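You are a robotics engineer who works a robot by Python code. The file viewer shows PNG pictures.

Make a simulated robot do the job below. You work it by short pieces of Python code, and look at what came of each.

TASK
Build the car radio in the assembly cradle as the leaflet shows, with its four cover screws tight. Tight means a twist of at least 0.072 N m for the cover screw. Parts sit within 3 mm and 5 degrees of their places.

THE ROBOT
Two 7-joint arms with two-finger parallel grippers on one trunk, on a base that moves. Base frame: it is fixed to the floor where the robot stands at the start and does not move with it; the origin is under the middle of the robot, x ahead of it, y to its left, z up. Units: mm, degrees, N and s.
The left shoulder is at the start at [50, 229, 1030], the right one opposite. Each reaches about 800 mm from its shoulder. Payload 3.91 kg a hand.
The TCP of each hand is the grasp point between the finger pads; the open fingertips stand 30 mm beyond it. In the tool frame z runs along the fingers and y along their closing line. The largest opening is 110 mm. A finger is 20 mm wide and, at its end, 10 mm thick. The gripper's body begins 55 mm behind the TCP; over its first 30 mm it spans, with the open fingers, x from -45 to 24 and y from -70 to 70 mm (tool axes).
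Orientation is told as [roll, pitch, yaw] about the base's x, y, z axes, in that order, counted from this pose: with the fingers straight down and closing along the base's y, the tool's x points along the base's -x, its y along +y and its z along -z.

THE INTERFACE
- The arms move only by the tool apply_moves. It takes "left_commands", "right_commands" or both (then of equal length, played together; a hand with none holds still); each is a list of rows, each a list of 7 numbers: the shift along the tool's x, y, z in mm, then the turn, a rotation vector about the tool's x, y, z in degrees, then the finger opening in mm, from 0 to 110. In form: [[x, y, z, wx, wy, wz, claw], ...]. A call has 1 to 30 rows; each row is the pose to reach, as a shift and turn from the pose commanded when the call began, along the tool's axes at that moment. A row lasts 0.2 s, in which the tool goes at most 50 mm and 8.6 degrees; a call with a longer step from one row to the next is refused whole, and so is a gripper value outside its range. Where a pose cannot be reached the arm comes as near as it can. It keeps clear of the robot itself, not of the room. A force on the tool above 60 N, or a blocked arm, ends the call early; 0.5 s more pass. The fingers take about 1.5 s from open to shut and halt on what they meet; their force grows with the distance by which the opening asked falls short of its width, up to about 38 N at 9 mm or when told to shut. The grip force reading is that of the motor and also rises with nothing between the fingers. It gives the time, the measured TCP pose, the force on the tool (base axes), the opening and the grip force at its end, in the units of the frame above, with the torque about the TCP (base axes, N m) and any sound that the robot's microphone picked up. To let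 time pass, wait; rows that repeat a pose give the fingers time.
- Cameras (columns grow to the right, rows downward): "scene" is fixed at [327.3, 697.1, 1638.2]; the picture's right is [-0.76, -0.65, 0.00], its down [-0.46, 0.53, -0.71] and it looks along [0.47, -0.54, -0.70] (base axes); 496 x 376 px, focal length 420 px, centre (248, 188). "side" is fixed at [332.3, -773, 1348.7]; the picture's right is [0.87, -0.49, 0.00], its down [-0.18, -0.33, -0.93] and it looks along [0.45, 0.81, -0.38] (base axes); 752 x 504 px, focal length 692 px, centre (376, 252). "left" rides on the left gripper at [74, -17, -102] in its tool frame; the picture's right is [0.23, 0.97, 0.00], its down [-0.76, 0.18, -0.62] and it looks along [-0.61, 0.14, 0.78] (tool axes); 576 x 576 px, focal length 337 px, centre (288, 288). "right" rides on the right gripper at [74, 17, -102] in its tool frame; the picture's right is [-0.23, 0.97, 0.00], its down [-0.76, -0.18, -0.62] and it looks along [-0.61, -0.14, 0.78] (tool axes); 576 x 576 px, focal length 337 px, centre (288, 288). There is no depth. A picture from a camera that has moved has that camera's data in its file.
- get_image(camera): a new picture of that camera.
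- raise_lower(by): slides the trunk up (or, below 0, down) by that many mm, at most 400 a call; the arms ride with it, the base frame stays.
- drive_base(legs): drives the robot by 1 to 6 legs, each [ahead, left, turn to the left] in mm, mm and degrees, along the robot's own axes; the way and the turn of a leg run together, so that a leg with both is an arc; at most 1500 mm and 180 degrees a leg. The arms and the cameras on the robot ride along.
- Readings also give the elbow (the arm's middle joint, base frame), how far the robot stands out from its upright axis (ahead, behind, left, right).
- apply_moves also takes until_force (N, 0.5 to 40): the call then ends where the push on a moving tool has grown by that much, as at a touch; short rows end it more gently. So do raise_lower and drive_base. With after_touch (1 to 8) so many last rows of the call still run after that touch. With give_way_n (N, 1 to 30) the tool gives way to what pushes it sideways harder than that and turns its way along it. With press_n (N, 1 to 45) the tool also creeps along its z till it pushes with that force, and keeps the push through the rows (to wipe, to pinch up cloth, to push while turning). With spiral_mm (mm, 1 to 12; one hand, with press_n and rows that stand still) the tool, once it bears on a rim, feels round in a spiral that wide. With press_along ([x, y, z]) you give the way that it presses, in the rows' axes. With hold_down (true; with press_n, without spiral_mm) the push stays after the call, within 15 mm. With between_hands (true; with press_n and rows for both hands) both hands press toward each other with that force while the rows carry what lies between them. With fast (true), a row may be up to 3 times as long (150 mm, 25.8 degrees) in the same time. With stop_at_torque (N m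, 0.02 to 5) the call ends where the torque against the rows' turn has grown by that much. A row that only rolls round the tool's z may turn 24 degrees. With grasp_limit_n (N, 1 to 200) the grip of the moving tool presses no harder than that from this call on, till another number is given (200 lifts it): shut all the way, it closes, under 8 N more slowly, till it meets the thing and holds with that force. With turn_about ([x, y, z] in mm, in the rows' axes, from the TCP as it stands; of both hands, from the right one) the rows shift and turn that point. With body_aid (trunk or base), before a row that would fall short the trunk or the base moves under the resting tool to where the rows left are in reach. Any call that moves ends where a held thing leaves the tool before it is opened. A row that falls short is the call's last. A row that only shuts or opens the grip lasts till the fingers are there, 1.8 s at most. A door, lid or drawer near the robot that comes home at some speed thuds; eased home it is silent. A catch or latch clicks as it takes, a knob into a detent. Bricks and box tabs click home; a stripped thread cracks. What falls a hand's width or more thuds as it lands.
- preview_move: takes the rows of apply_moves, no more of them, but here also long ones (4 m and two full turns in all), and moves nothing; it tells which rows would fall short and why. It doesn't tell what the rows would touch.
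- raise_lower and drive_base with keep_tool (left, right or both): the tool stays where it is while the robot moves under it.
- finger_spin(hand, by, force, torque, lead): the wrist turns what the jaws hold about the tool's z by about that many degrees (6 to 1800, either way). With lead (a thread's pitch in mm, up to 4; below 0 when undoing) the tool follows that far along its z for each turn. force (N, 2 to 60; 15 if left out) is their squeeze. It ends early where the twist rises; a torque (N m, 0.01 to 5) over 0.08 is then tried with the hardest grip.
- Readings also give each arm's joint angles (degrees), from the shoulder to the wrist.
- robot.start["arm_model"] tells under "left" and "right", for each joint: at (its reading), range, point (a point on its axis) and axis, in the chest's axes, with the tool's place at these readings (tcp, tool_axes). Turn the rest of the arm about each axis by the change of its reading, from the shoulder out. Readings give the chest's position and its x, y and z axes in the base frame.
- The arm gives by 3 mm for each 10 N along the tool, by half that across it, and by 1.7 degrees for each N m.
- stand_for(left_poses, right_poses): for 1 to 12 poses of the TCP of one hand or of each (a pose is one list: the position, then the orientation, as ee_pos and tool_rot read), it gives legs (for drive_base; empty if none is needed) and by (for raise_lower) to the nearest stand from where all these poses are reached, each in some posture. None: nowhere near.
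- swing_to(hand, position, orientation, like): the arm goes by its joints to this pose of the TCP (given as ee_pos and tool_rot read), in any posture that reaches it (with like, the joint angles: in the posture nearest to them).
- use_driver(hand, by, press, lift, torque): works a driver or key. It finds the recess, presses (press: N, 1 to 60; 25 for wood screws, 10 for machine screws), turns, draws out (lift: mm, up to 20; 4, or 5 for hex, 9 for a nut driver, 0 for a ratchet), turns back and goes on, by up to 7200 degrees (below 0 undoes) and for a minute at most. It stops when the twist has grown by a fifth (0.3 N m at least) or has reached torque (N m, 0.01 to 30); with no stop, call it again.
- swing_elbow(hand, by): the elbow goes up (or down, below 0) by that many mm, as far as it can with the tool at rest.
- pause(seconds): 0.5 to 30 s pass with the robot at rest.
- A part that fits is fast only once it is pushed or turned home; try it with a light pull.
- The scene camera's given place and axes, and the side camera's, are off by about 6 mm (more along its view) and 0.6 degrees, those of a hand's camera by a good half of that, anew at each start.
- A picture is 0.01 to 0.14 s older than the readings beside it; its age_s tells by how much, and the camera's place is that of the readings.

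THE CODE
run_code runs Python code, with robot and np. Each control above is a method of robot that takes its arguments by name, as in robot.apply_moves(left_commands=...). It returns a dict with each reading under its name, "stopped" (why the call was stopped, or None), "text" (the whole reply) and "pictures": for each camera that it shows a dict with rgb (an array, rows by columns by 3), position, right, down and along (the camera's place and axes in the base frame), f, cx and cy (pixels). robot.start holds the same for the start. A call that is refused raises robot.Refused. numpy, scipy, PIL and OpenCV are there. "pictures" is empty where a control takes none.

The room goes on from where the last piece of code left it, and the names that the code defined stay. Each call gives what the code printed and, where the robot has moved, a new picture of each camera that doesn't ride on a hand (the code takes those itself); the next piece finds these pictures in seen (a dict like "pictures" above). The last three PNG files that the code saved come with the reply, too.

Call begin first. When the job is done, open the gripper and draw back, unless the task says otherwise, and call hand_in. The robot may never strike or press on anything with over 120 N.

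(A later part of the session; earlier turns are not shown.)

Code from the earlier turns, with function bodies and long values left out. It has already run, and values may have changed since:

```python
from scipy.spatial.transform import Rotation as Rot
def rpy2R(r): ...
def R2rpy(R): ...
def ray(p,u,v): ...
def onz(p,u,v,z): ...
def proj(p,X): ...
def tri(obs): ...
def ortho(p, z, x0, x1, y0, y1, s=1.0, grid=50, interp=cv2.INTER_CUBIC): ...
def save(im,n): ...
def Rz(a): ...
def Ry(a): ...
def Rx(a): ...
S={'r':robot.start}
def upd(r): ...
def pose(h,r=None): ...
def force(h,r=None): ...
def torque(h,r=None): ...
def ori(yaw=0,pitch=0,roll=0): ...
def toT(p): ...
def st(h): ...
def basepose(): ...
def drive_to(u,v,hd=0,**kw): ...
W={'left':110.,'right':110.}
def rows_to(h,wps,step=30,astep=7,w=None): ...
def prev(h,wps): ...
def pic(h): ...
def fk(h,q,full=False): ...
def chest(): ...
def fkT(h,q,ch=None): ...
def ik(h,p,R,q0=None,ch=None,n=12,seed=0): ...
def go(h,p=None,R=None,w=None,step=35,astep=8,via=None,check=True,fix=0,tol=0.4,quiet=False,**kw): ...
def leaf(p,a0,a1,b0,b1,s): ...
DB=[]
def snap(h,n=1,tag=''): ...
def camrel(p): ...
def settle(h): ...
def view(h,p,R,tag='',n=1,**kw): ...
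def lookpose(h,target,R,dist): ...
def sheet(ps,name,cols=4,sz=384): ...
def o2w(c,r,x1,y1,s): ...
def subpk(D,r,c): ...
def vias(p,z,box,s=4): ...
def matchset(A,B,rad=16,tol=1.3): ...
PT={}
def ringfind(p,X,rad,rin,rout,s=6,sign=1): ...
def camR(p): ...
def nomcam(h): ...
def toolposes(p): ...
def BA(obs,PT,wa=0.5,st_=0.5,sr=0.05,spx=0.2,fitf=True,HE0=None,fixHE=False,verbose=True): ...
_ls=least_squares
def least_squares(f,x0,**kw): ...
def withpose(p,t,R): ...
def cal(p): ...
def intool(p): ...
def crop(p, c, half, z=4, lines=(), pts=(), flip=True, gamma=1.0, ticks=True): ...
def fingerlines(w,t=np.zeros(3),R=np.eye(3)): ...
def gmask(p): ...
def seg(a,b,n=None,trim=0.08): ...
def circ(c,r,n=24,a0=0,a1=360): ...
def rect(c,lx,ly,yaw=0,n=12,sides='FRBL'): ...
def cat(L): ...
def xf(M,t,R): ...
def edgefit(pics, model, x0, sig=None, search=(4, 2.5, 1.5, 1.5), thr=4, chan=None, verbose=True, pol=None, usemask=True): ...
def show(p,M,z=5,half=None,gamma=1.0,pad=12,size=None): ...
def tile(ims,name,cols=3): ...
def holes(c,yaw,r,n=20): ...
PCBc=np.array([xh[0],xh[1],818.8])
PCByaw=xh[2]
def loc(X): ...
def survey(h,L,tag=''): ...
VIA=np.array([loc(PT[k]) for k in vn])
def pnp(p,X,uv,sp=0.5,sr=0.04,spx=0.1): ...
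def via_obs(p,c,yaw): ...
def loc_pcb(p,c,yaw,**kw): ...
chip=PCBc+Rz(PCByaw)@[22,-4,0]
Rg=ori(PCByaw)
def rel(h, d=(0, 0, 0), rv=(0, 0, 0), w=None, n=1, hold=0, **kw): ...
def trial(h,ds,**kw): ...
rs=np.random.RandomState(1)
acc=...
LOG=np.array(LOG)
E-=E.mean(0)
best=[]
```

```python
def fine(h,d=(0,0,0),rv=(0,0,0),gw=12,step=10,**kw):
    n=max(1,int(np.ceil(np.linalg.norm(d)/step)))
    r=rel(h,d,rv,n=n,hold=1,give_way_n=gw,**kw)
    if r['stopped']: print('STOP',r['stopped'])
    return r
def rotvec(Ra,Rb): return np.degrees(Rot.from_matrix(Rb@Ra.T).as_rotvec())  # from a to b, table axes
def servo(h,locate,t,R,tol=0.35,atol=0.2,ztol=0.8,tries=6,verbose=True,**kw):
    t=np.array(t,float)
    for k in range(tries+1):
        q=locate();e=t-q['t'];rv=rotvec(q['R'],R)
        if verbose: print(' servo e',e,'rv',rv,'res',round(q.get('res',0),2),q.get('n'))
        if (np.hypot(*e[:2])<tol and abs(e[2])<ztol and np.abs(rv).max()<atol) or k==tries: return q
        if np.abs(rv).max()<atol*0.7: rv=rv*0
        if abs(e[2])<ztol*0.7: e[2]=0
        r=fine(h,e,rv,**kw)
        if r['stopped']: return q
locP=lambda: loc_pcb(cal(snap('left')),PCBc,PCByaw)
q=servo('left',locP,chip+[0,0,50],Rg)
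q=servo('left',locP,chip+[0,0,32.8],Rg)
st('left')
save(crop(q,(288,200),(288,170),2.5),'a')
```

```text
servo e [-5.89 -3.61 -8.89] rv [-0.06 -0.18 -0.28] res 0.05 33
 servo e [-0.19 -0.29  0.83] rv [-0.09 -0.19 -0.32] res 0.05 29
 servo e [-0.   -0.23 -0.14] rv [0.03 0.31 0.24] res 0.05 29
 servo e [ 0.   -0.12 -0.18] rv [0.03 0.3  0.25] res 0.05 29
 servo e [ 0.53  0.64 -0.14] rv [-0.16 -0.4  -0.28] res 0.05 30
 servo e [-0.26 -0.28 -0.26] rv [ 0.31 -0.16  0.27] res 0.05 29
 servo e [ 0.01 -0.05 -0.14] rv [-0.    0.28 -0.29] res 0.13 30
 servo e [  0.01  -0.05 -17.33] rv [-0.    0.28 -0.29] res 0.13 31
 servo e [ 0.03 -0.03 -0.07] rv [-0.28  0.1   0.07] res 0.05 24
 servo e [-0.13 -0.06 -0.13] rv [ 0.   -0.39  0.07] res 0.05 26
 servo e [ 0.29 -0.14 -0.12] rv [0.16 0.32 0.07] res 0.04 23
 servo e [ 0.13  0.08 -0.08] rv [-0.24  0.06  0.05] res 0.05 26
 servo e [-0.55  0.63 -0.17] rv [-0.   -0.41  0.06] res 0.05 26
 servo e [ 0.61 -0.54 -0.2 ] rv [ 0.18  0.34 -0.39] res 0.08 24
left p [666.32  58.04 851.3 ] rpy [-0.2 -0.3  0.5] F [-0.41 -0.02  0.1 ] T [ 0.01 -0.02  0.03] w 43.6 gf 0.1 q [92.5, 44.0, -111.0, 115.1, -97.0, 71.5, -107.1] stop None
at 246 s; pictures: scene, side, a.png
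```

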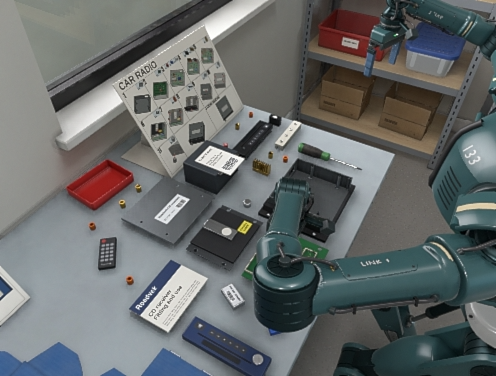

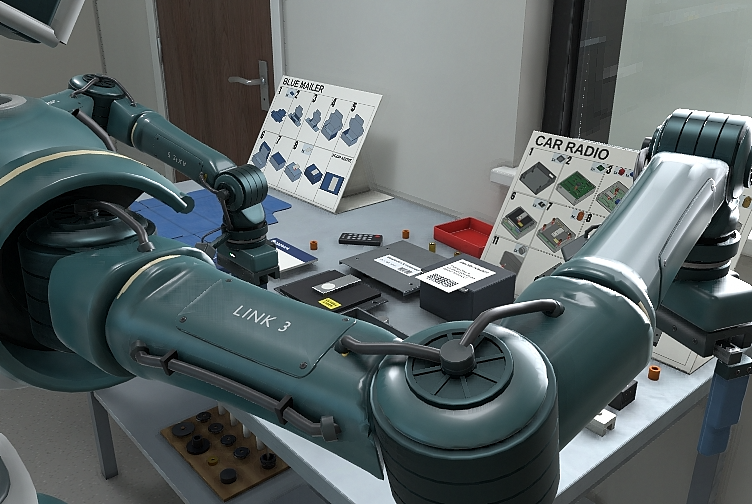

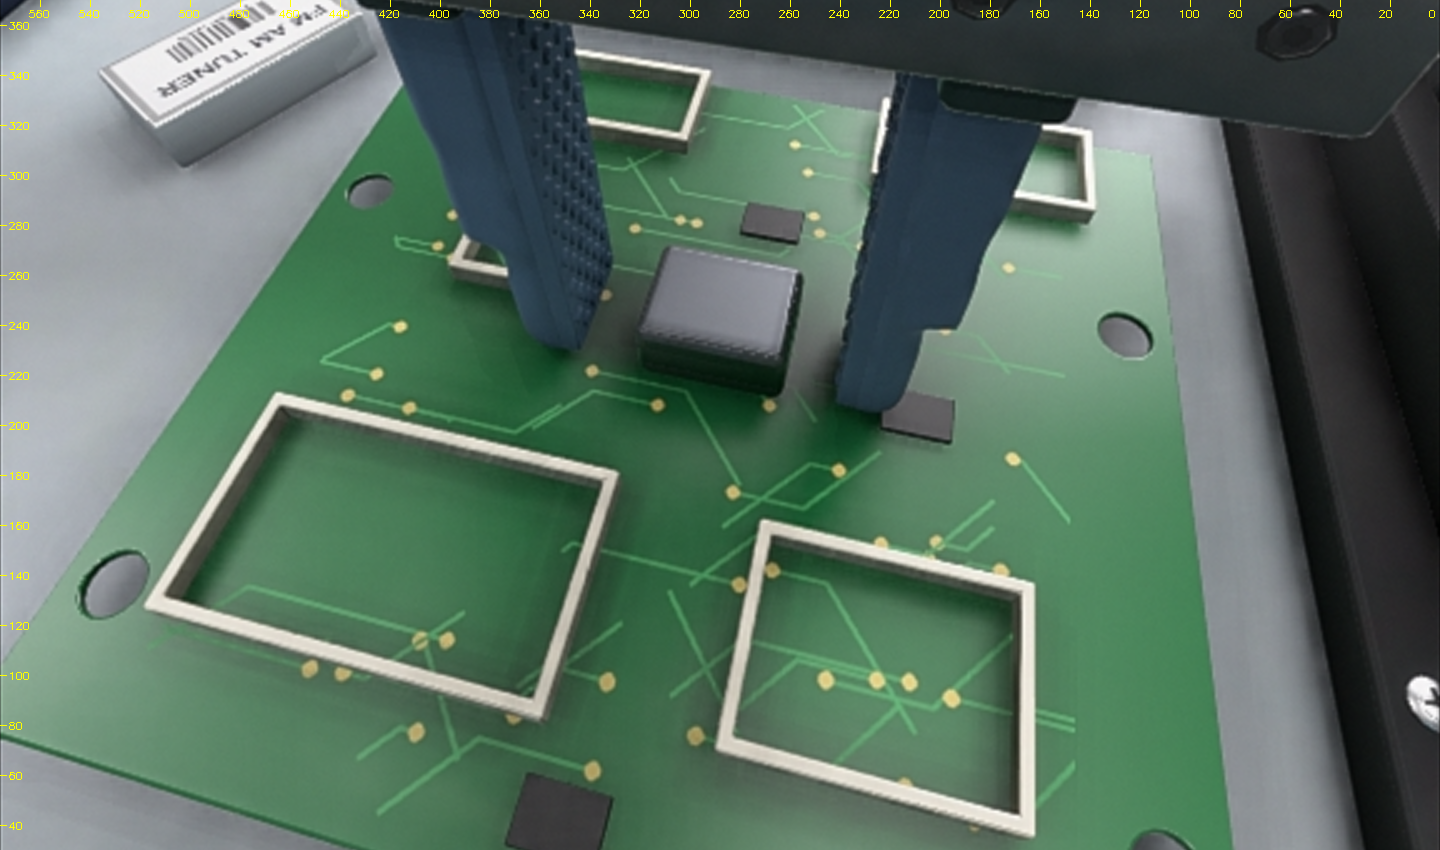

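```python
def grip(h,w=0,lim=None,n=1):
    W[h]=float(w);kw={} if lim is None else {'grasp_limit_n':lim}
    r=upd(robot.apply_moves(**{h+'_commands':[[0,0,0,0,0,0,float(w)]]*n},**kw));st(h);return r
fine('left',(0.3,-0.3,0),(0.1,0.15,-0.2))
q=locP();print(chip+[0,0,32.8]-q['t'],rotvec(q['R'],Rg))
grip('left',0,30,n=2)
fine('left',(0,0,15));st('left')
def objpose_vias(p,t0,R0_):
    # pose of the board (t,R) in the frame of picture p
    q=dict(p);q['position']=R0_.T@(p['position']-t0)
    for k in ['right','down','along']: q[k]=R0_.T@p[k]
    i,uv=via_obs(q,np.zeros(3),0)
    def mk(x): return t0+x[:3],Rot.from_rotvec(np.radians(x[3:])).as_matrix()@R0_
    s=_ls(lambda x:((proj(p,VIA[i]@mk(x)[1].T+mk(x)[0])-uv)/0.1).ravel(),np.zeros(6),loss='soft_l1',f_scale=2)
    print('board fit n',len(i),'res',np.sqrt((s.fun**2).mean())*.1)
    return mk(s.x)
p=snap('left');gt,gR=objpose_vias(intool(p),q['R'].T@(PCBc-q['t']),q['R'].T@Rz(PCByaw))
print('before',q['R'].T@(PCBc-q['t']),R2rpy(q['R'].T@Rz(PCByaw)),'after',gt,R2rpy(gR))
save(crop(p,(288,200),(288,170),2.5),'a')
```

```text
[-0.08  0.38 -0.24] [0.19 0.33 0.06]
left p [667.71  56.33 851.6 ] rpy [-0.2 -0.3  0.1] F [-0.2   0.55  0.2 ] T [ 0.    0.   -0.02] w 25.5 gf 29.1 q [92.5, 43.8, -111.0, 114.9, -97.0, 71.5, -107.5] stop None
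left p [667.02  56.98 866.8 ] rpy [-0.2 -0.3  0.1] F [ 0.8   0.45 -1.2 ] T [ 0.01 -0.01  0.  ] w 25.5 gf 29.6 q [94.1, 44.4, -109.9, 115.8, -95.2, 73.2, -107.8] stop None
board fit n 26 res 0.058485111695977754
before [22.28  4.46 32.89] [-0.19  0.33 -0.06] after [22.24  4.12 32.84] [-0.18  0.33 -0.07]
at 249 s; pictures: scene, side, a.png
```

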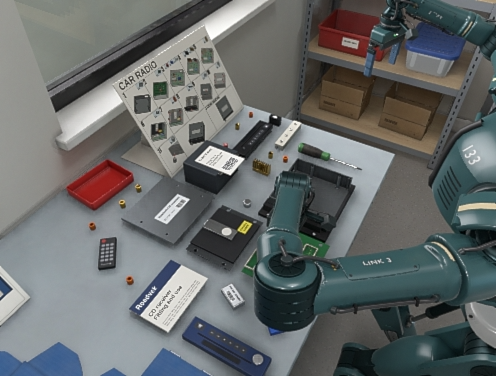

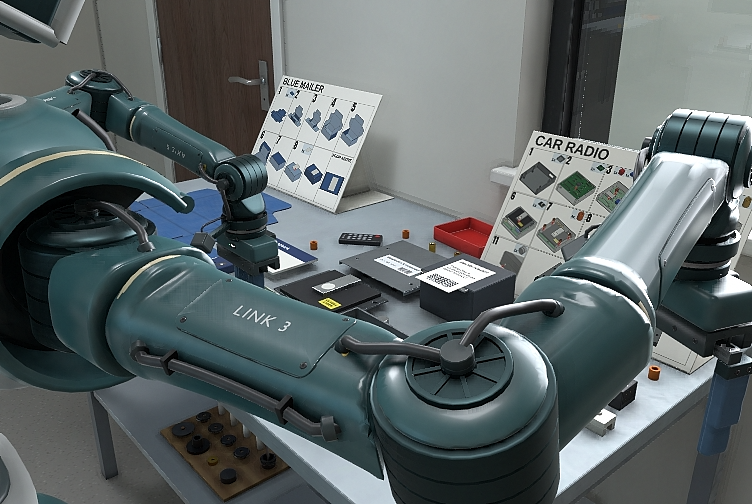

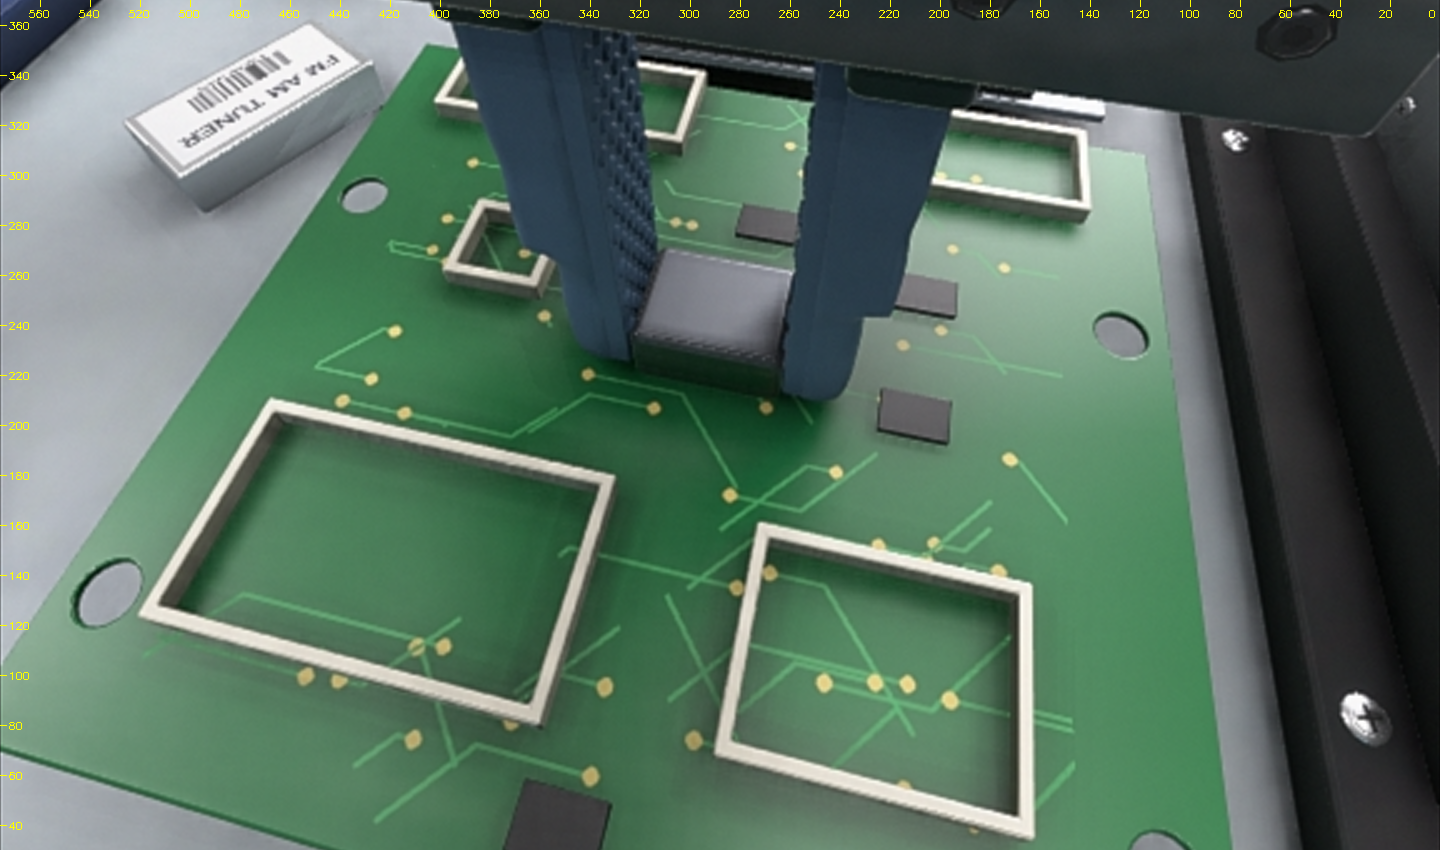

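```python
PP=np.array([PT[k] for k in ['FL','FR','BL','BR']]);RC=PP.mean(0);RY=0.128;RR=Rz(RY);RC0=np.array([RC[0],RC[1],0])
def rad(u,v,z): return RC0+RR@np.array([u,v,z],float)
print(RC)
cp=[cal(i) for i in (3,4,5,7,8,9,10,22,33,34,35,36,37,39)]
def wallmodel(x,n=14):
    z,yi,yo,bi,bo,f,dy=x
    L=[seg([f+12,dy+yi,z],[bi,dy+yi,z],n),seg([bo,dy+yo,z],[f,dy+yo,z],n),seg([bi,dy-yi,z],[f+12,dy-yi,z],n),seg([f,dy-yo,z],[bo,dy-yo,z],n),
       seg([bi,yi,z],[bi,-yi,z],n),seg([bo,-yo,z],[bo,yo,z],n),seg([f,yo,z],[f,yo-10,z],4,.2),seg([f,-yo+10,z],[f,-yo,z],4,.2)]
    return xf(cat(L),RC0,RR)
xw=edgefit(cp,lambda x,k:wallmodel(x),[862,85,88,90,93,-71.5,0],search=(2.5,1.5,1.5))
save(np.hstack([ortho(cal(i),xw[0],605,790,-260,-65,4,grid=10) for i in (22,33)]),'a')
tile([show(cal(i),wallmodel(xw),size=780) for i in (38,21)],'b',2)
```

```text
[ 685.6  -163.6   859.32]
fit [859.15  86.05  88.89  89.58  92.52 -72.35   0.06] n [77, 81, 77, 77, 82, 81, 88, 82, 76, 74, 79, 78, 79, 79] med px 0.13 inl 0.95
at 249 s; pictures: a.png, b.png
```

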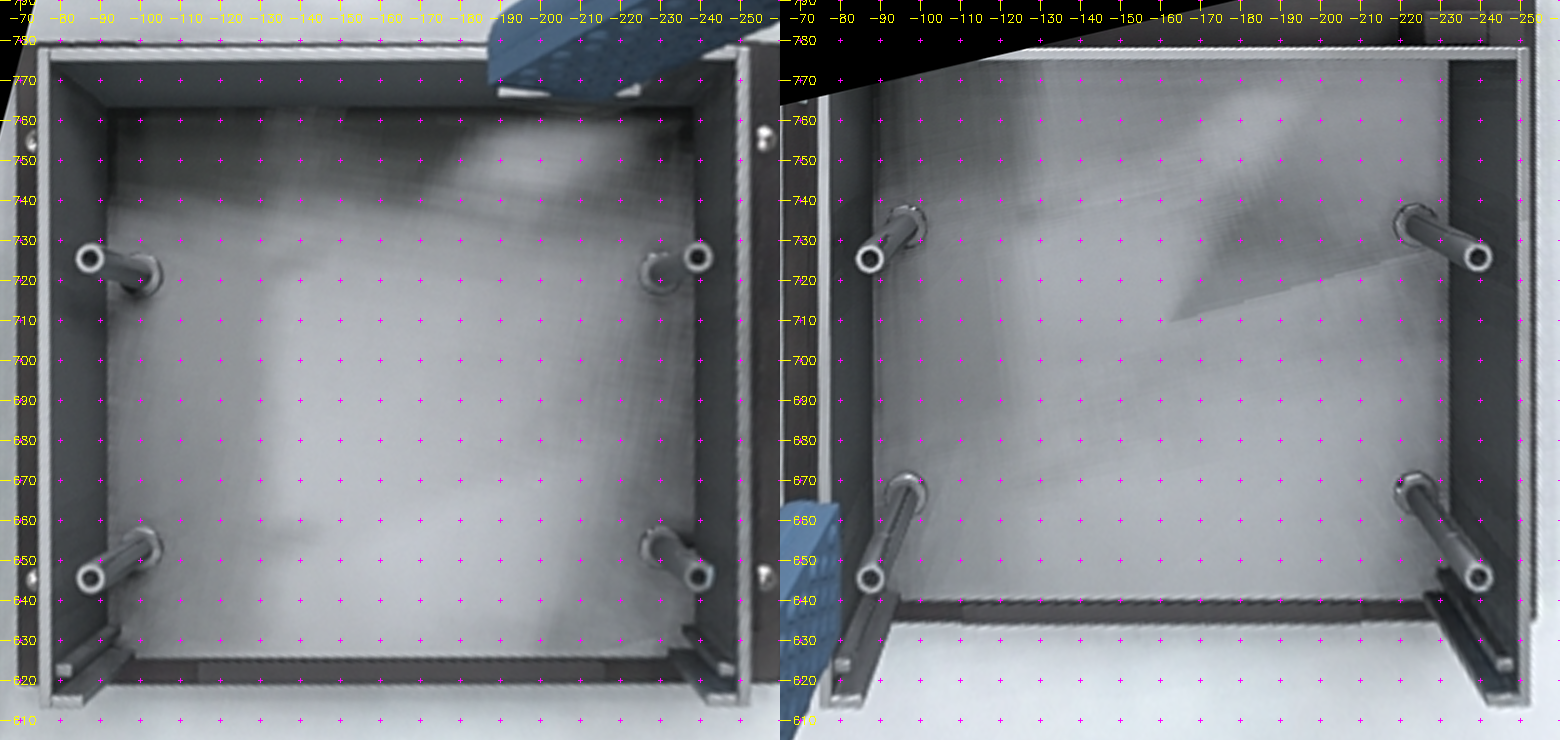

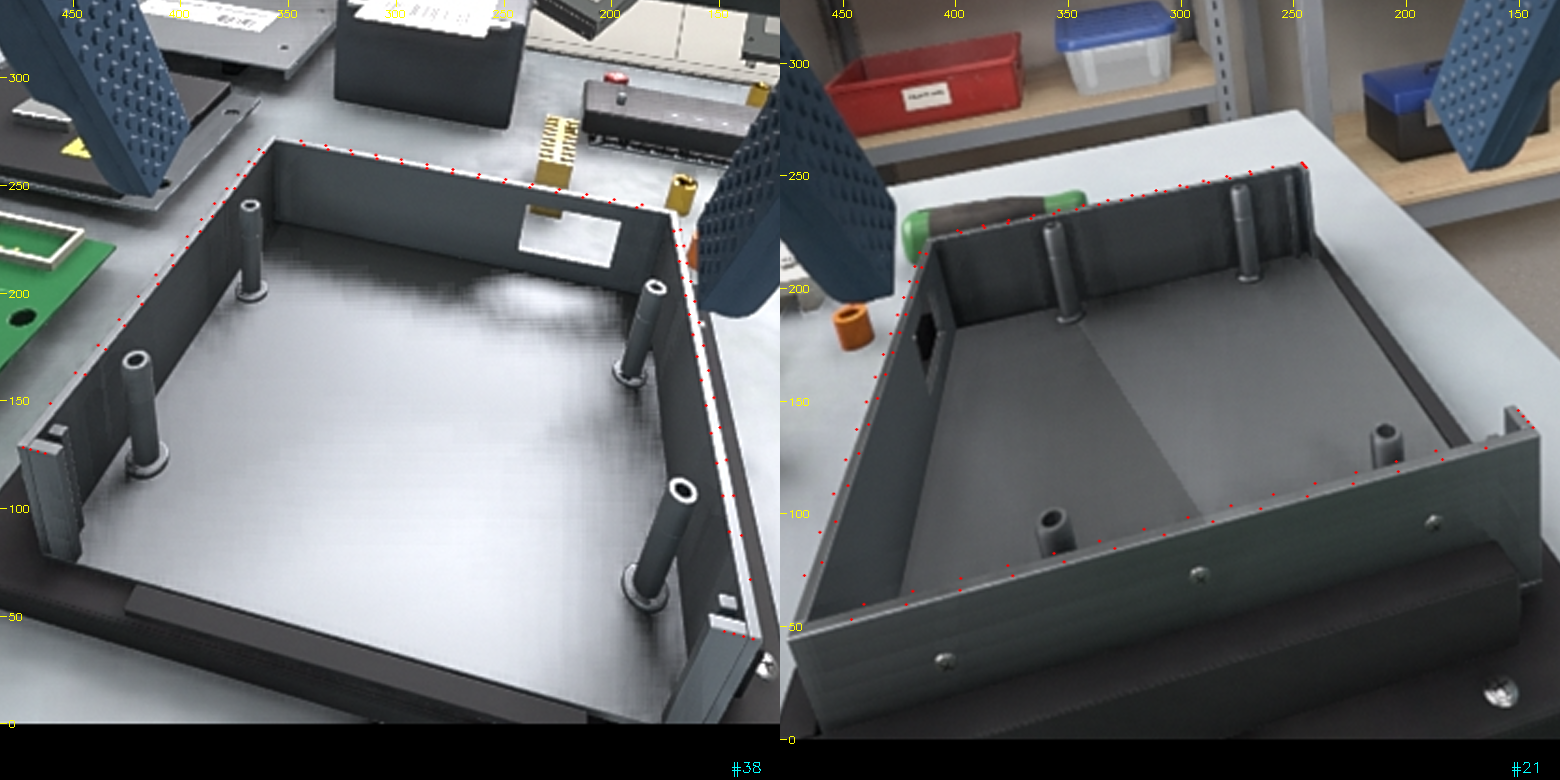

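```python
ZT=859.3
def toolfor(ot,oR,gt,gR):
    R=oR@gR.T;return np.array(ot,float)-R@gt,R
t1,R1=toolfor(rad(0,0,895),RR,gt,gR)
p0,_=pose('left')
go('left',t1,R1,via=[([p0[0],p0[1],t1[2]],None)],step=25);settle('left')
locR=lambda h: cal(snap(h))
t2,R2=toolfor(rad(0,0,868),RR,gt,gR)
q=servo('left',lambda:locR('left'),t2,R2,tol=0.8,atol=0.3,tries=2)
save(crop(q,(288,190),(288,190),2.6,lines=[circ(rad(a,b,ZT),3.5,24,0,359.9)[0] for a in (-40,40) for b in (-76,76)]+[[rad(-72.5,s_*89,ZT),rad(92.5,s_*89,ZT)] for s_ in (1,-1)]),'a')
```

```text
left p [ 708.79 -167.91  929.1 ] rpy [-0.1 -0.2  0.1] F [-0.24 -0.67 -1.  ] T [-0.03 -0.04  0.  ] w 25.5 gf 30.0 q [96.0, 3.4, -100.2, 83.1, -82.9, 80.9, -100.9] stop None
 servo e [ -1.25   0.7  -27.55] rv [-0.06 -0.15 -0.04] res 0 None
 servo e [-0.5  -0.   -0.22] rv [-0.07 -0.14 -0.09] res 0 None
at 253 s; pictures: scene, side, a.png
```

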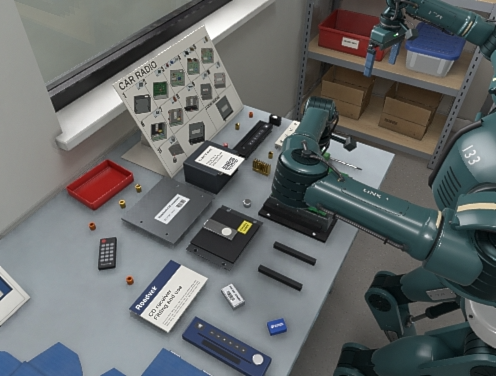

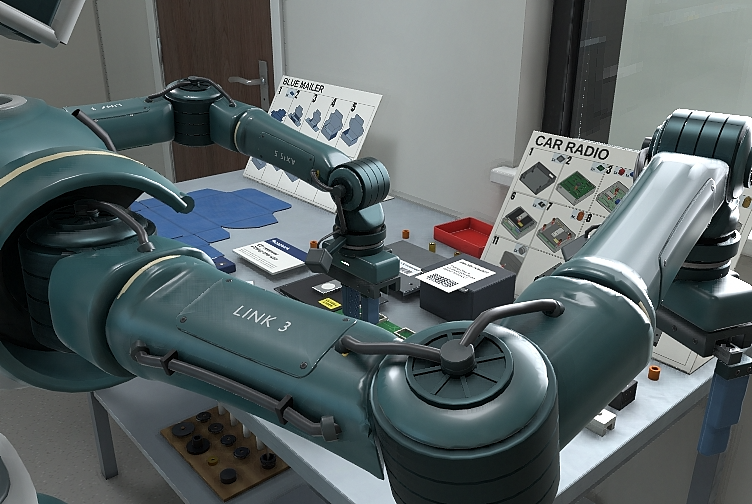

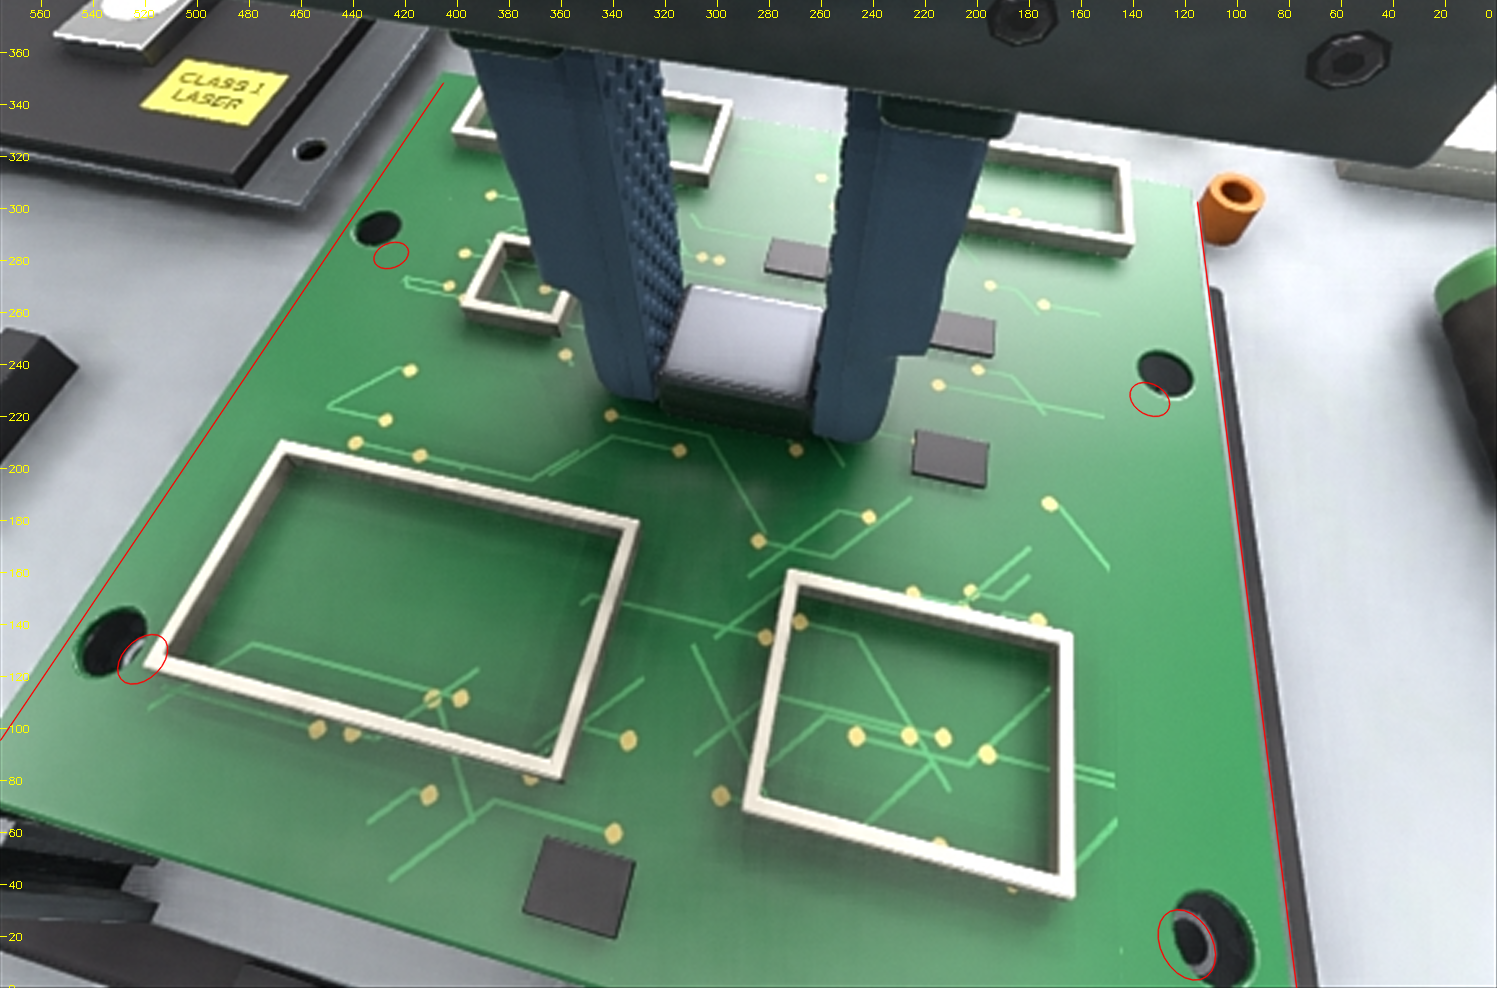

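```python
def loc_edges(p,M,sp=0.45,sr=0.035,search=(2,1.5),pol=None,chan=None,verbose=False,thr=4):
    # refine the tool pose of picture p against fixed world edges M
    t0,Rr=p['t'],p['R']
    def model(x,k):
        dR=Rot.from_rotvec(np.radians(x[3:])).as_matrix()
        return (M[0]-t0-x[:3])@dR+t0,M[1]@dR
    x=edgefit([p],model,np.zeros(6),sig=[sp*1.5]*3+[sr*1.5]*3,search=search,pol=pol,chan=chan,verbose=verbose,thr=thr)
    q=withpose(p,t0+x[:3],Rot.from_rotvec(np.radians(x[3:])).as_matrix()@Rr);q['res']=S['fit']['med'];q['n']=S['fit']['n'];q['dx']=x;return q
r=fine('left',(-0.3,0,-5.5),until_force=4);st('left')
q=cal(snap('left'));print(q['t']+q['R']@gt-rad(0,0,0),rotvec(RR,q['R']@gR))
tile([crop(q,proj(q,rad(a,b,ZT)),25,8,lines=[circ(rad(a,b,ZT),r_,24,0,359.9)[0] for r_ in (3.5,2)],gamma=0.7) for a in (40,-40) for b in (76,-76)],'a',2)
```

```text
left p [ 707.36 -166.91  896.1 ] rpy [-0.1 -0.3  0.1] F [ 0.23 -0.35 -0.7 ] T [ 0.02 -0.05 -0.01] w 25.5 gf 29.4 q [92.9, 3.1, -102.5, 82.9, -85.7, 78.0, -100.4] stop None
[ -0.21   0.55 863.03] [0.1  0.09 0.07]
at 254 s; pictures: scene, side, a.png
```

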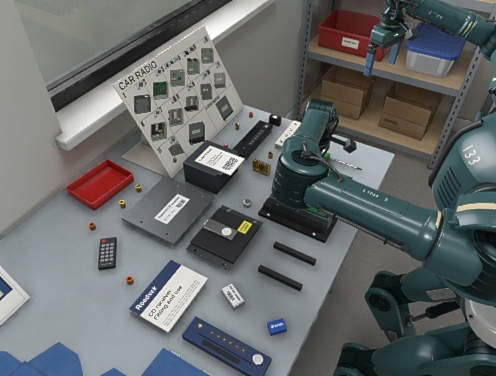

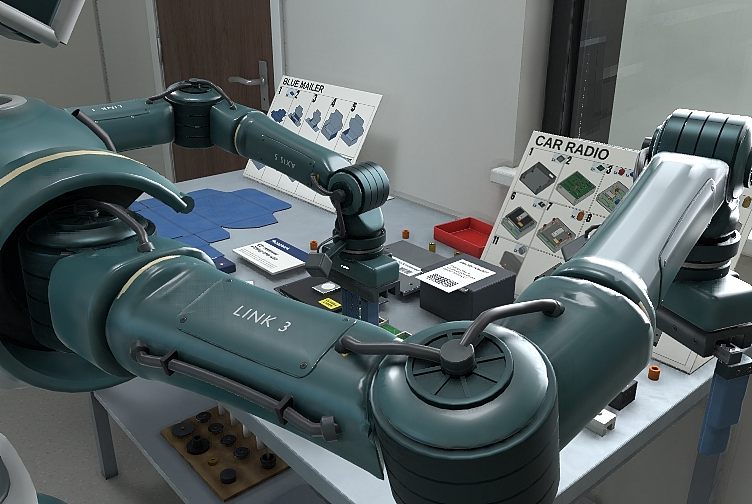

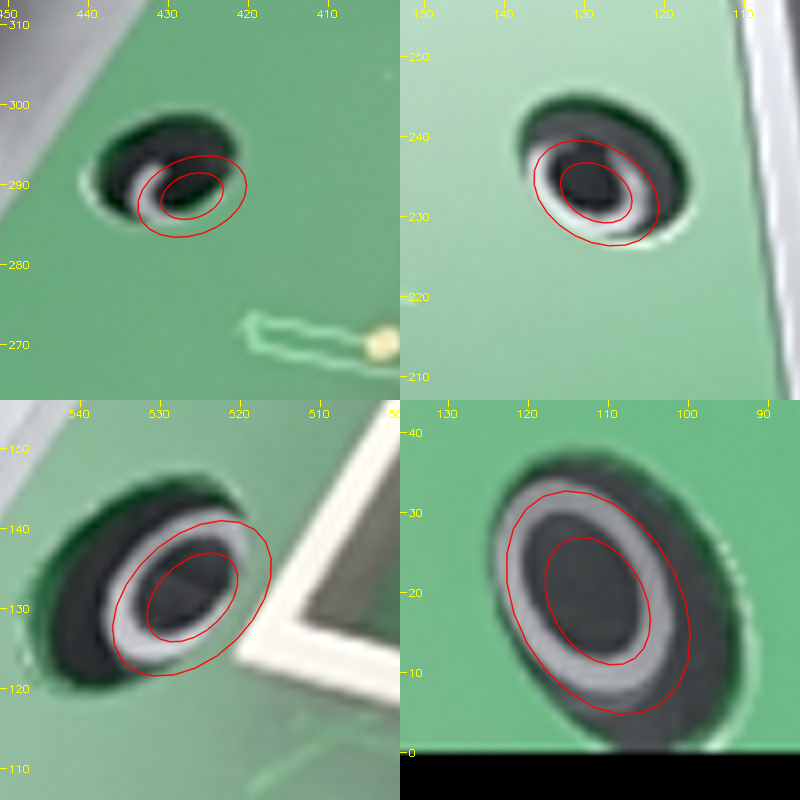

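```python
def postrings(rs=(2.15,),z=ZT,which=None):
    return cat([circ(rad(a,b,z),r_,16) for a in (-40,40) for b in (-76,76) for r_ in rs if which is None or (a,b) in which])
def locposts(h,**kw): return loc_edges(cal(snap(h)),postrings(),search=(2.5,1.5,1.2),pol=-1,**kw)
q=locposts('left');print(q['dx'],q['res'],q['n'])
def objerr(q,gt,gR,target): return np.array(target)-(q['t']+q['R']@gt),rotvec(q['R']@gR,RR)
e,rv=objerr(q,gt,gR,rad(0,0,862.5));print(e,rv)
fine('left',e*[1,1,0])
q=locposts('left');e,rv=objerr(q,gt,gR,rad(0,0,862.5));print(e,rv,q['res'],q['n'])
if np.hypot(*e[:2])<0.65:
    r=fine('left',(0,0,-12),step=2,until_force=4);st('left')
    q=cal(snap('left'));print(q['t']+q['R']@gt-rad(0,0,0))
    save(crop(q,(288,190),(288,190),2.6),'a')
```

```text
[-0.26 -0.61 -0.25  0.   -0.   -0.  ] 0.22857494133425948 59
[ 0.46  0.06 -0.27] [-0.1  -0.09 -0.07]
[-0.12 -0.43 -0.7 ] [-0.03 -0.07 -0.02] 0.2527011063623198 58
left p [ 708.34 -167.62  882.8 ] rpy [-0.1 -0.3  0.1] F [ 0.14  0.18 -1.8 ] T [-0.   -0.02  0.02] w 25.5 gf 29.7 q [91.8, 2.8, -103.3, 82.3, -86.6, 77.0, -100.5] stop None
[  0.34  -0.84 850.69]
at 256 s; pictures: scene, side, a.png
```

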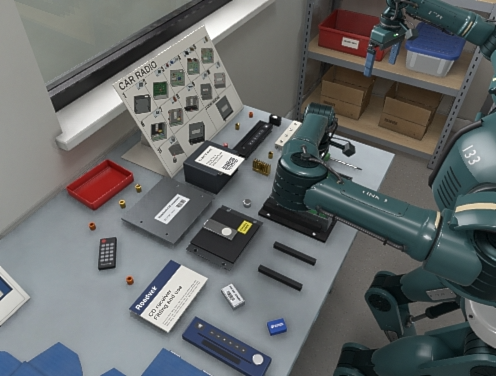

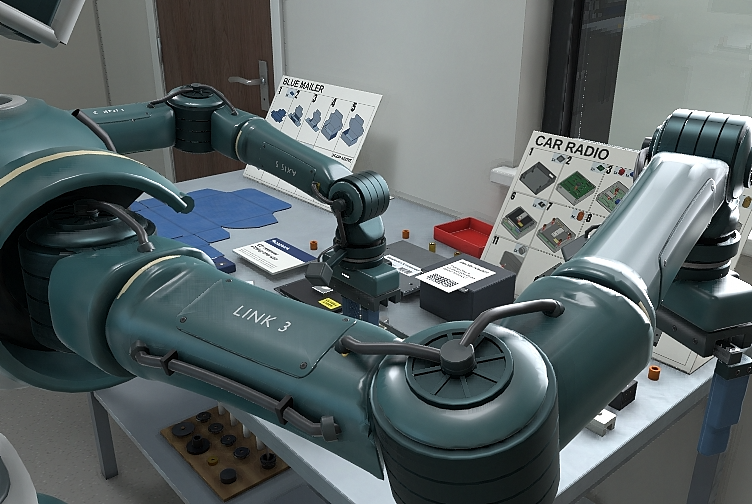

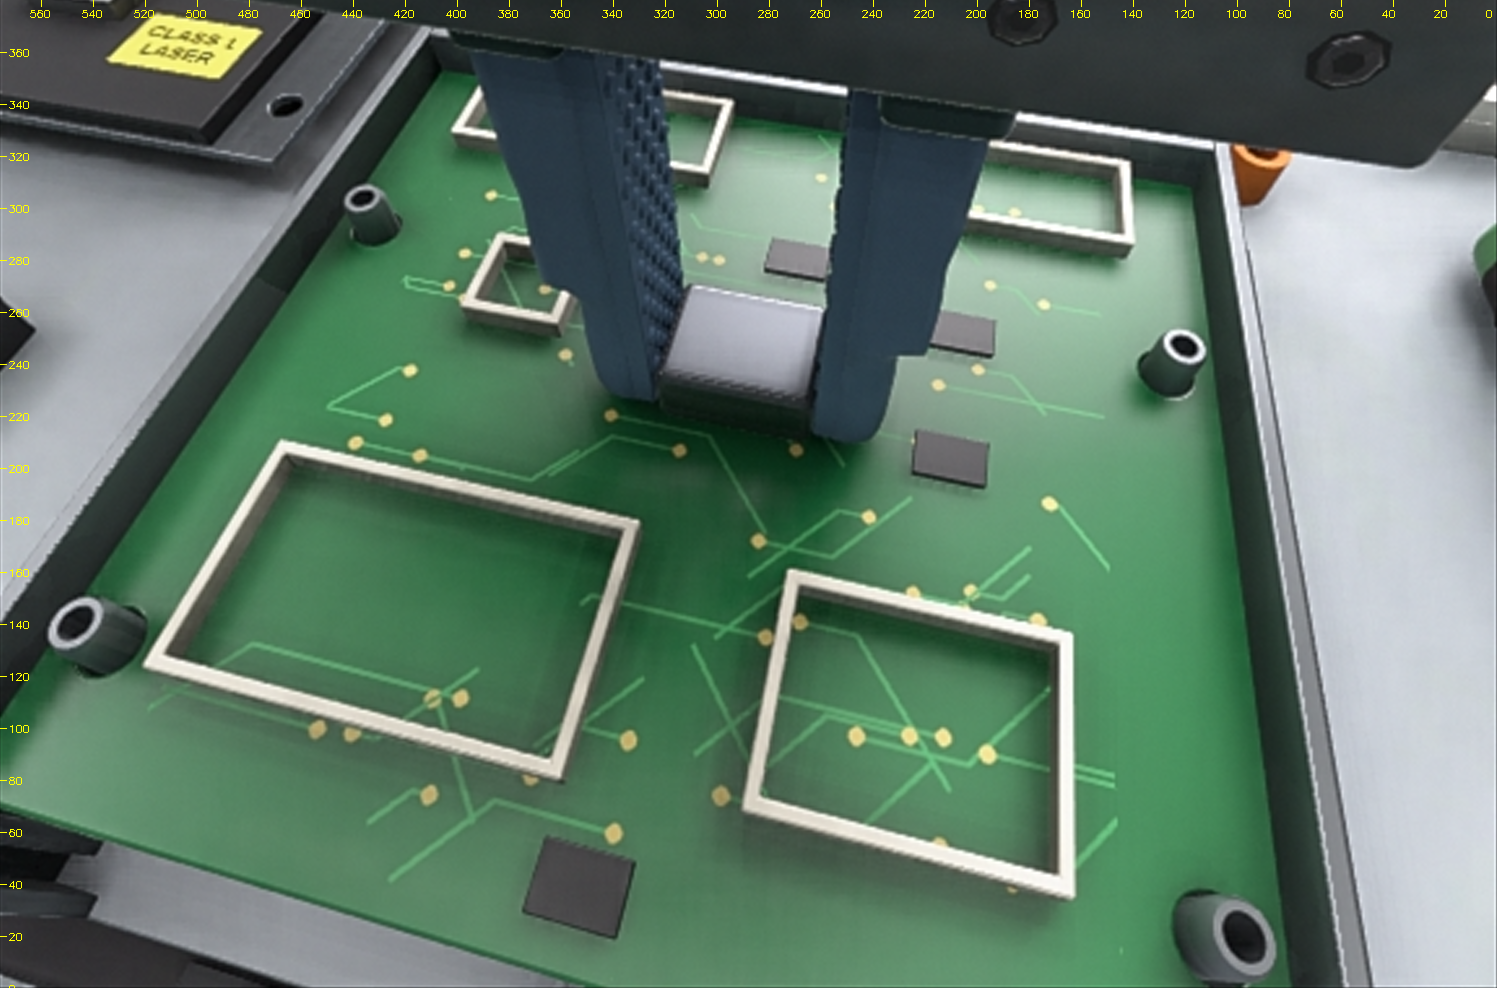

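```python
xc=edgefit(cp,lambda x,k:postrings((x[1],),x[0]),[820,6],search=(3,2,1.5))
r=fine('left',(0,0,-22),step=3,until_force=5);st('left')
r=fine('left',(0,0,-14),step=1.5,until_force=5);st('left')
q=locposts('left');print(q['t']+q['R']@gt-rad(0,0,0),q['res'],q['n'])
save(crop(q,(288,190),(288,190),2.2),'a')
```

```text
fit [818.57   6.41] n [52, 53, 55, 52, 52, 54, 54, 58, 56, 55, 60, 58, 52, 56] med px 0.35 inl 0.64
left p [ 707.83 -168.13  861.9 ] rpy [-0.1 -0.3  0.1] F [ 0.17 -1.16 -1.6 ] T [0.   0.02 0.02] w 25.5 gf 29.3 q [89.6, 2.4, -104.7, 81.2, -88.3, 75.2, -100.8] stop None
STOP stopped in row 9 (left hand): the force on the tool changed by as much as was asked; the commanded pose now lies on the row's line, as far along as the tool got
left p [ 707.58 -167.87  853.5 ] rpy [ 0.  -0.3  0. ] F [-0.22 -0.06 -0.3 ] T [-0.03 -0.09 -0.05] w 25.5 gf 29.2 q [88.8, 2.2, -105.3, 81.0, -89.0, 74.5, -100.6] stop stopped in row 9 (left hand): the force on the tool changed by as much as was asked; the commanded pose now lies on the row's line, as far along as the tool got
[ -0.07  -0.05 821.18] 0.14898139234997015 44
at 261 s; pictures: scene, side, a.png
```

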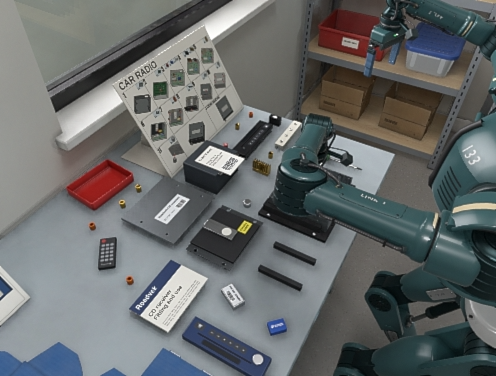

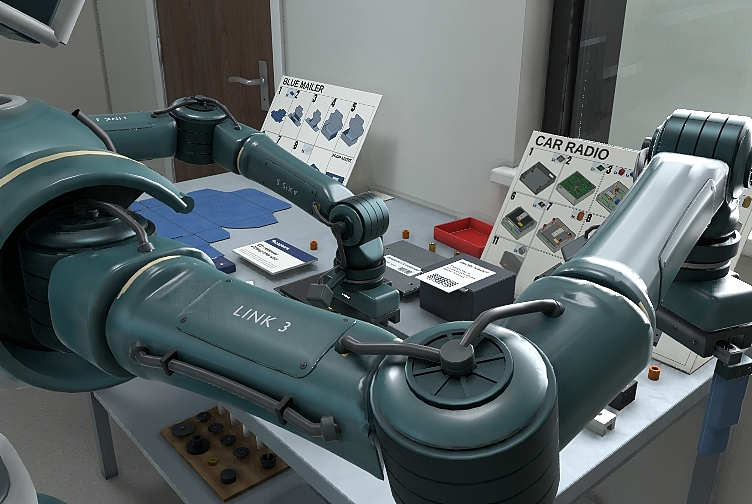

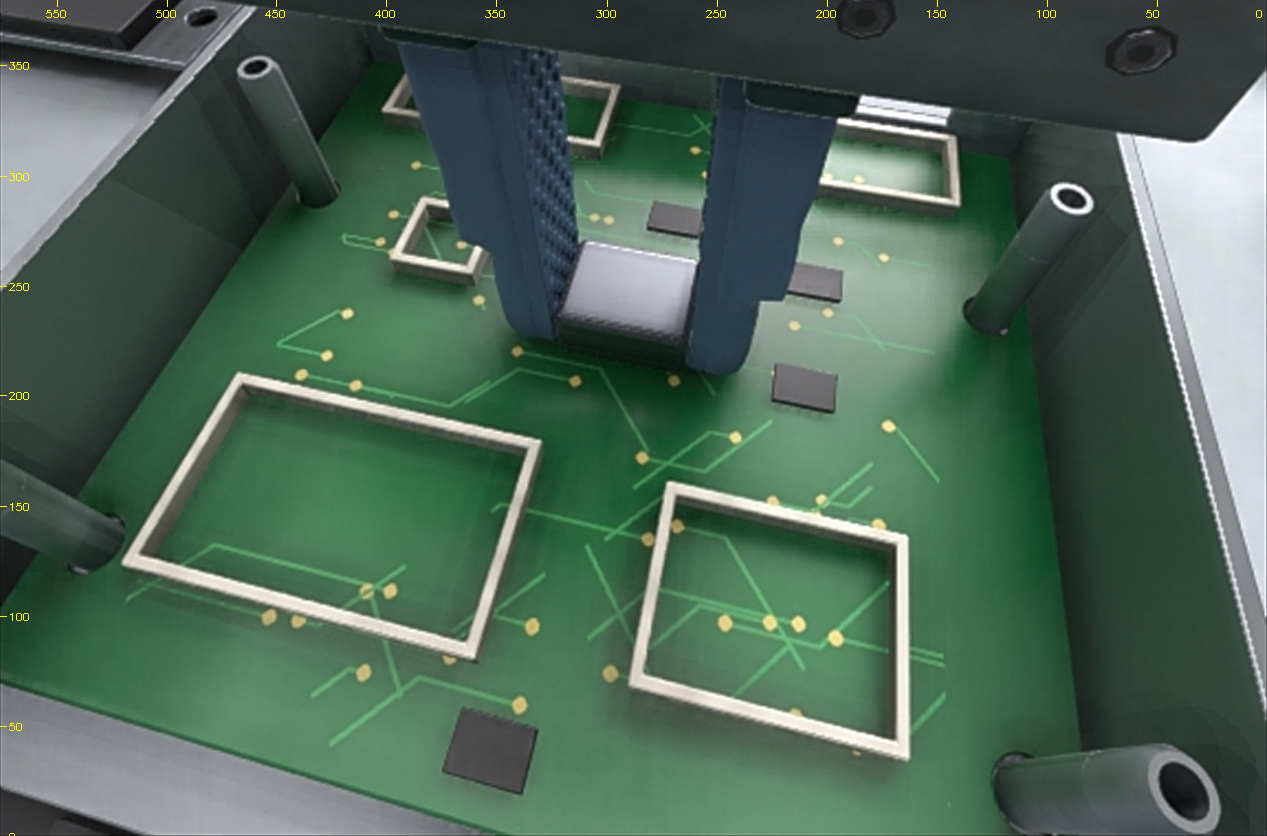

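```python
def press(h,N,rows=4,**kw):
    r=upd(robot.apply_moves(**{h+'_commands':[[0,0,0,0,0,0,W[h]]]*rows},press_n=N,**kw))
    extra=[l for l in r['text'].split('\n') if not l.startswith(('left_','right_','clock','trunk','robot x','stands','chest','left joints','right joints'))]
    st(h);print(extra);return r
press('left',8)
grip('left',40)
fine('left',(0,0,50));fine('left',(-10,0,50))
p=cal(snap('left'));q=loc_edges(p,cat([postrings(),wallmodel(xw)]));print(q['dx'],q['res'],q['n'])
bt,bR=objpose_vias(q,rad(0,0,821),RR);print(RR.T@(bt-RC0),rotvec(RR,bR))
save(crop(q,(288,190),(288,190),2.2),'a')
```

```text
left p [ 707.58 -167.87  853.5 ] rpy [ 0.  -0.3  0. ] F [-1.7   1.67  9.5 ] T [0.04 0.04 0.06] w 25.5 gf 29.5 q [88.7, 2.1, -105.3, 80.8, -89.0, 74.5, -100.8] stop None
[]
left p [ 707.5  -167.75  853.5 ] rpy [ 0.  -0.3  0. ] F [-0.9  -0.43  0.1 ] T [-0.03 -0.01  0.03] w 40.3 gf 0.0 q [88.8, 2.2, -105.3, 81.0, -89.0, 74.5, -100.6] stop None
[-0.01  0.28  0.48 -0.   -0.    0.06] 0.14897675946193076 132
board fit n 37 res 0.03561838537849213
[  0.18  -0.04 820.98] [ 0.04 -0.03  0.04]
at 266 s; pictures: scene, side, a.png
```

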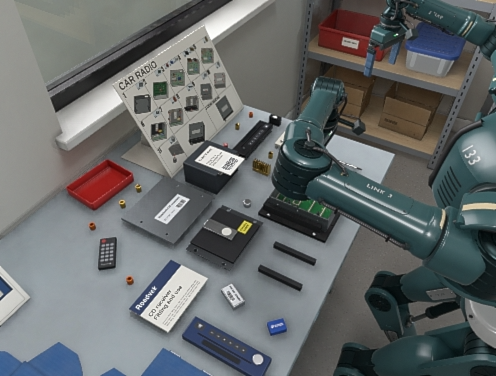

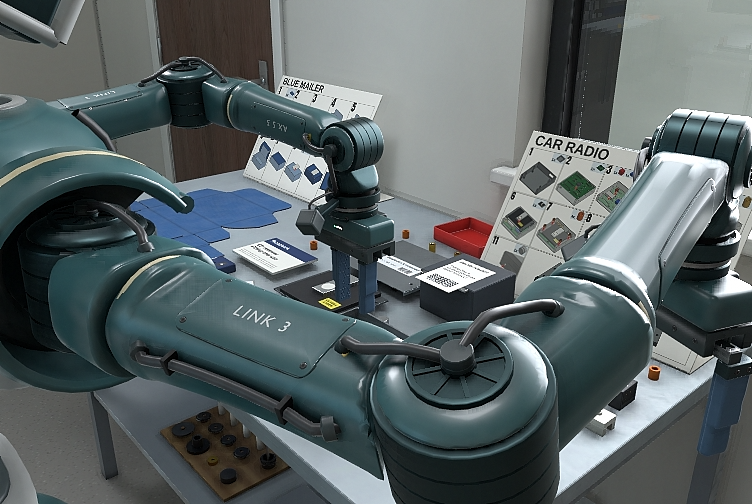

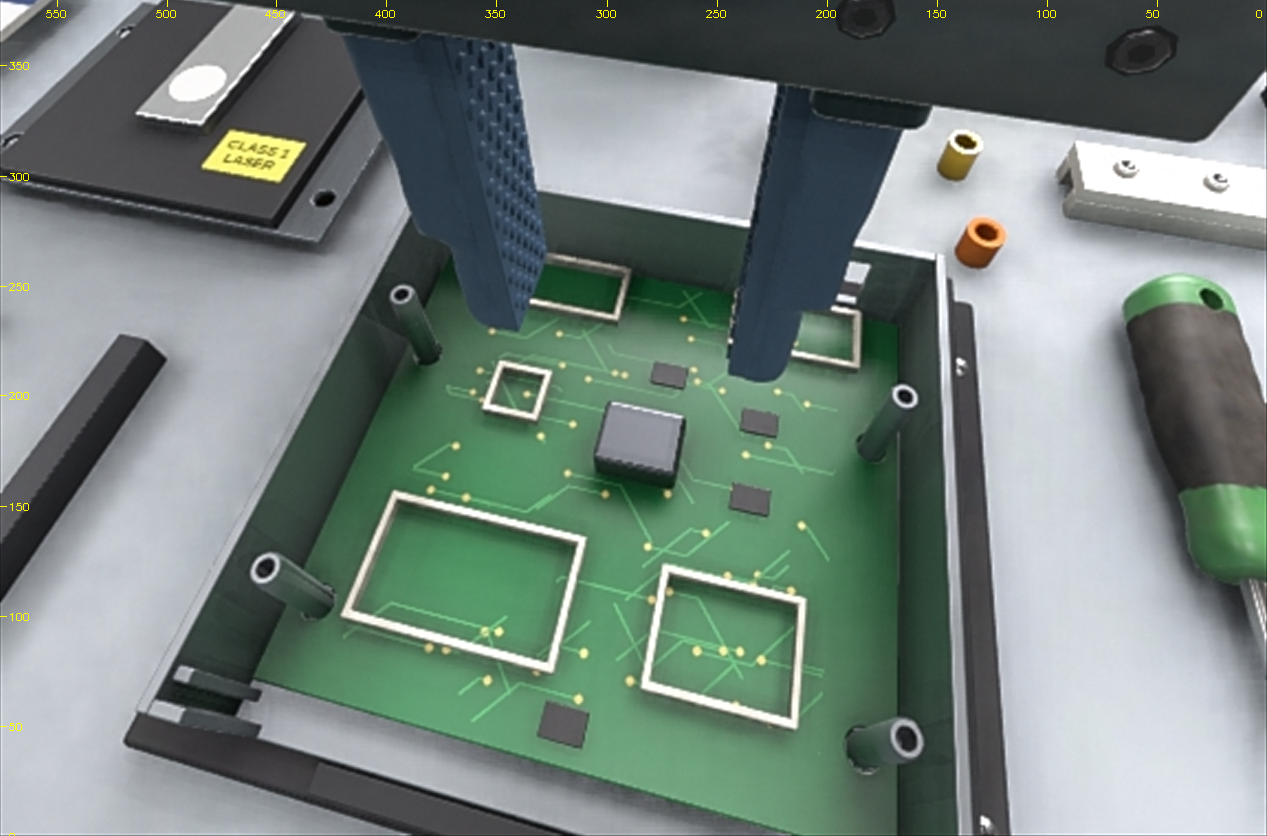

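```python
PC=bt.copy();PY=RY+rotvec(RR,bR)[2]
def boxmodel(cam,c,R,l,n=8,top_only=False,bottom=True,vis=None):
    # c: centre of the bottom face, l=(lx,ly,h). Fixed edge count for a fixed 'vis' camera
    lx,ly,h=l;L=[]
    C=[np.array([sx*lx/2,sy*ly/2,0.]) for sx,sy in [(-1,1),(-1,-1),(1,-1),(1,1)]];up=np.array([0,0,h])
    cl=vis if vis is not None else R.T@(cam-c)
    N=[(-1,0),(0,-1),(1,0),(0,1)];v=[cl[0]*N[i][0]+cl[1]*N[i][1]>(30 if i%2==0 else 30) for i in range(4)]
    for i in range(4):
        L.append(seg(C[i]+up,C[(i+1)%4]+up,n,.12))
        if top_only: continue
        if v[i] and bottom: L.append(seg(C[i],C[(i+1)%4],n,.12))
        if v[i] or v[i-1]: L.append(seg(C[i],C[i]+up,max(3,n//2),.2))
    return xf(cat(L),np.array(c,float),R)
def fitbox(pics,x0,sig=None,search=(4,2.5,1.5,1.5),**kw):
    # x: u,v,zbottom,yaw,lx,ly,h
    vis=[Rz(x0[3]).T@(p['position']-x0[:3]) for p in pics]
    m=lambda x,k:boxmodel(None,x[:3],Rz(x[3]),x[4:7],vis=vis[k],**kw)
    x=edgefit(pics,m,x0,sig=sig,search=search)
    return x,[m(x,k) for k in range(len(pics))]
save(np.hstack([ortho(cal(44),816,570,770,150,270,5,grid=10),ortho(cal(45),816,570,770,150,270,5,grid=10)]),'a')
save(np.hstack([ortho(cal(52),830,800,1060,-330,-170,4,grid=10),ortho(cal(53),830,800,1060,-330,-170,4,grid=10)]),'b')
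save(np.hstack([ortho(cal(55),830,850,1060,-490,-300,4,grid=10),ortho(cal(54),830,850,1060,-490,-300,4,grid=10)]),'c')
```

```text
at 266 s; pictures: a.png, b.png, c.png
```

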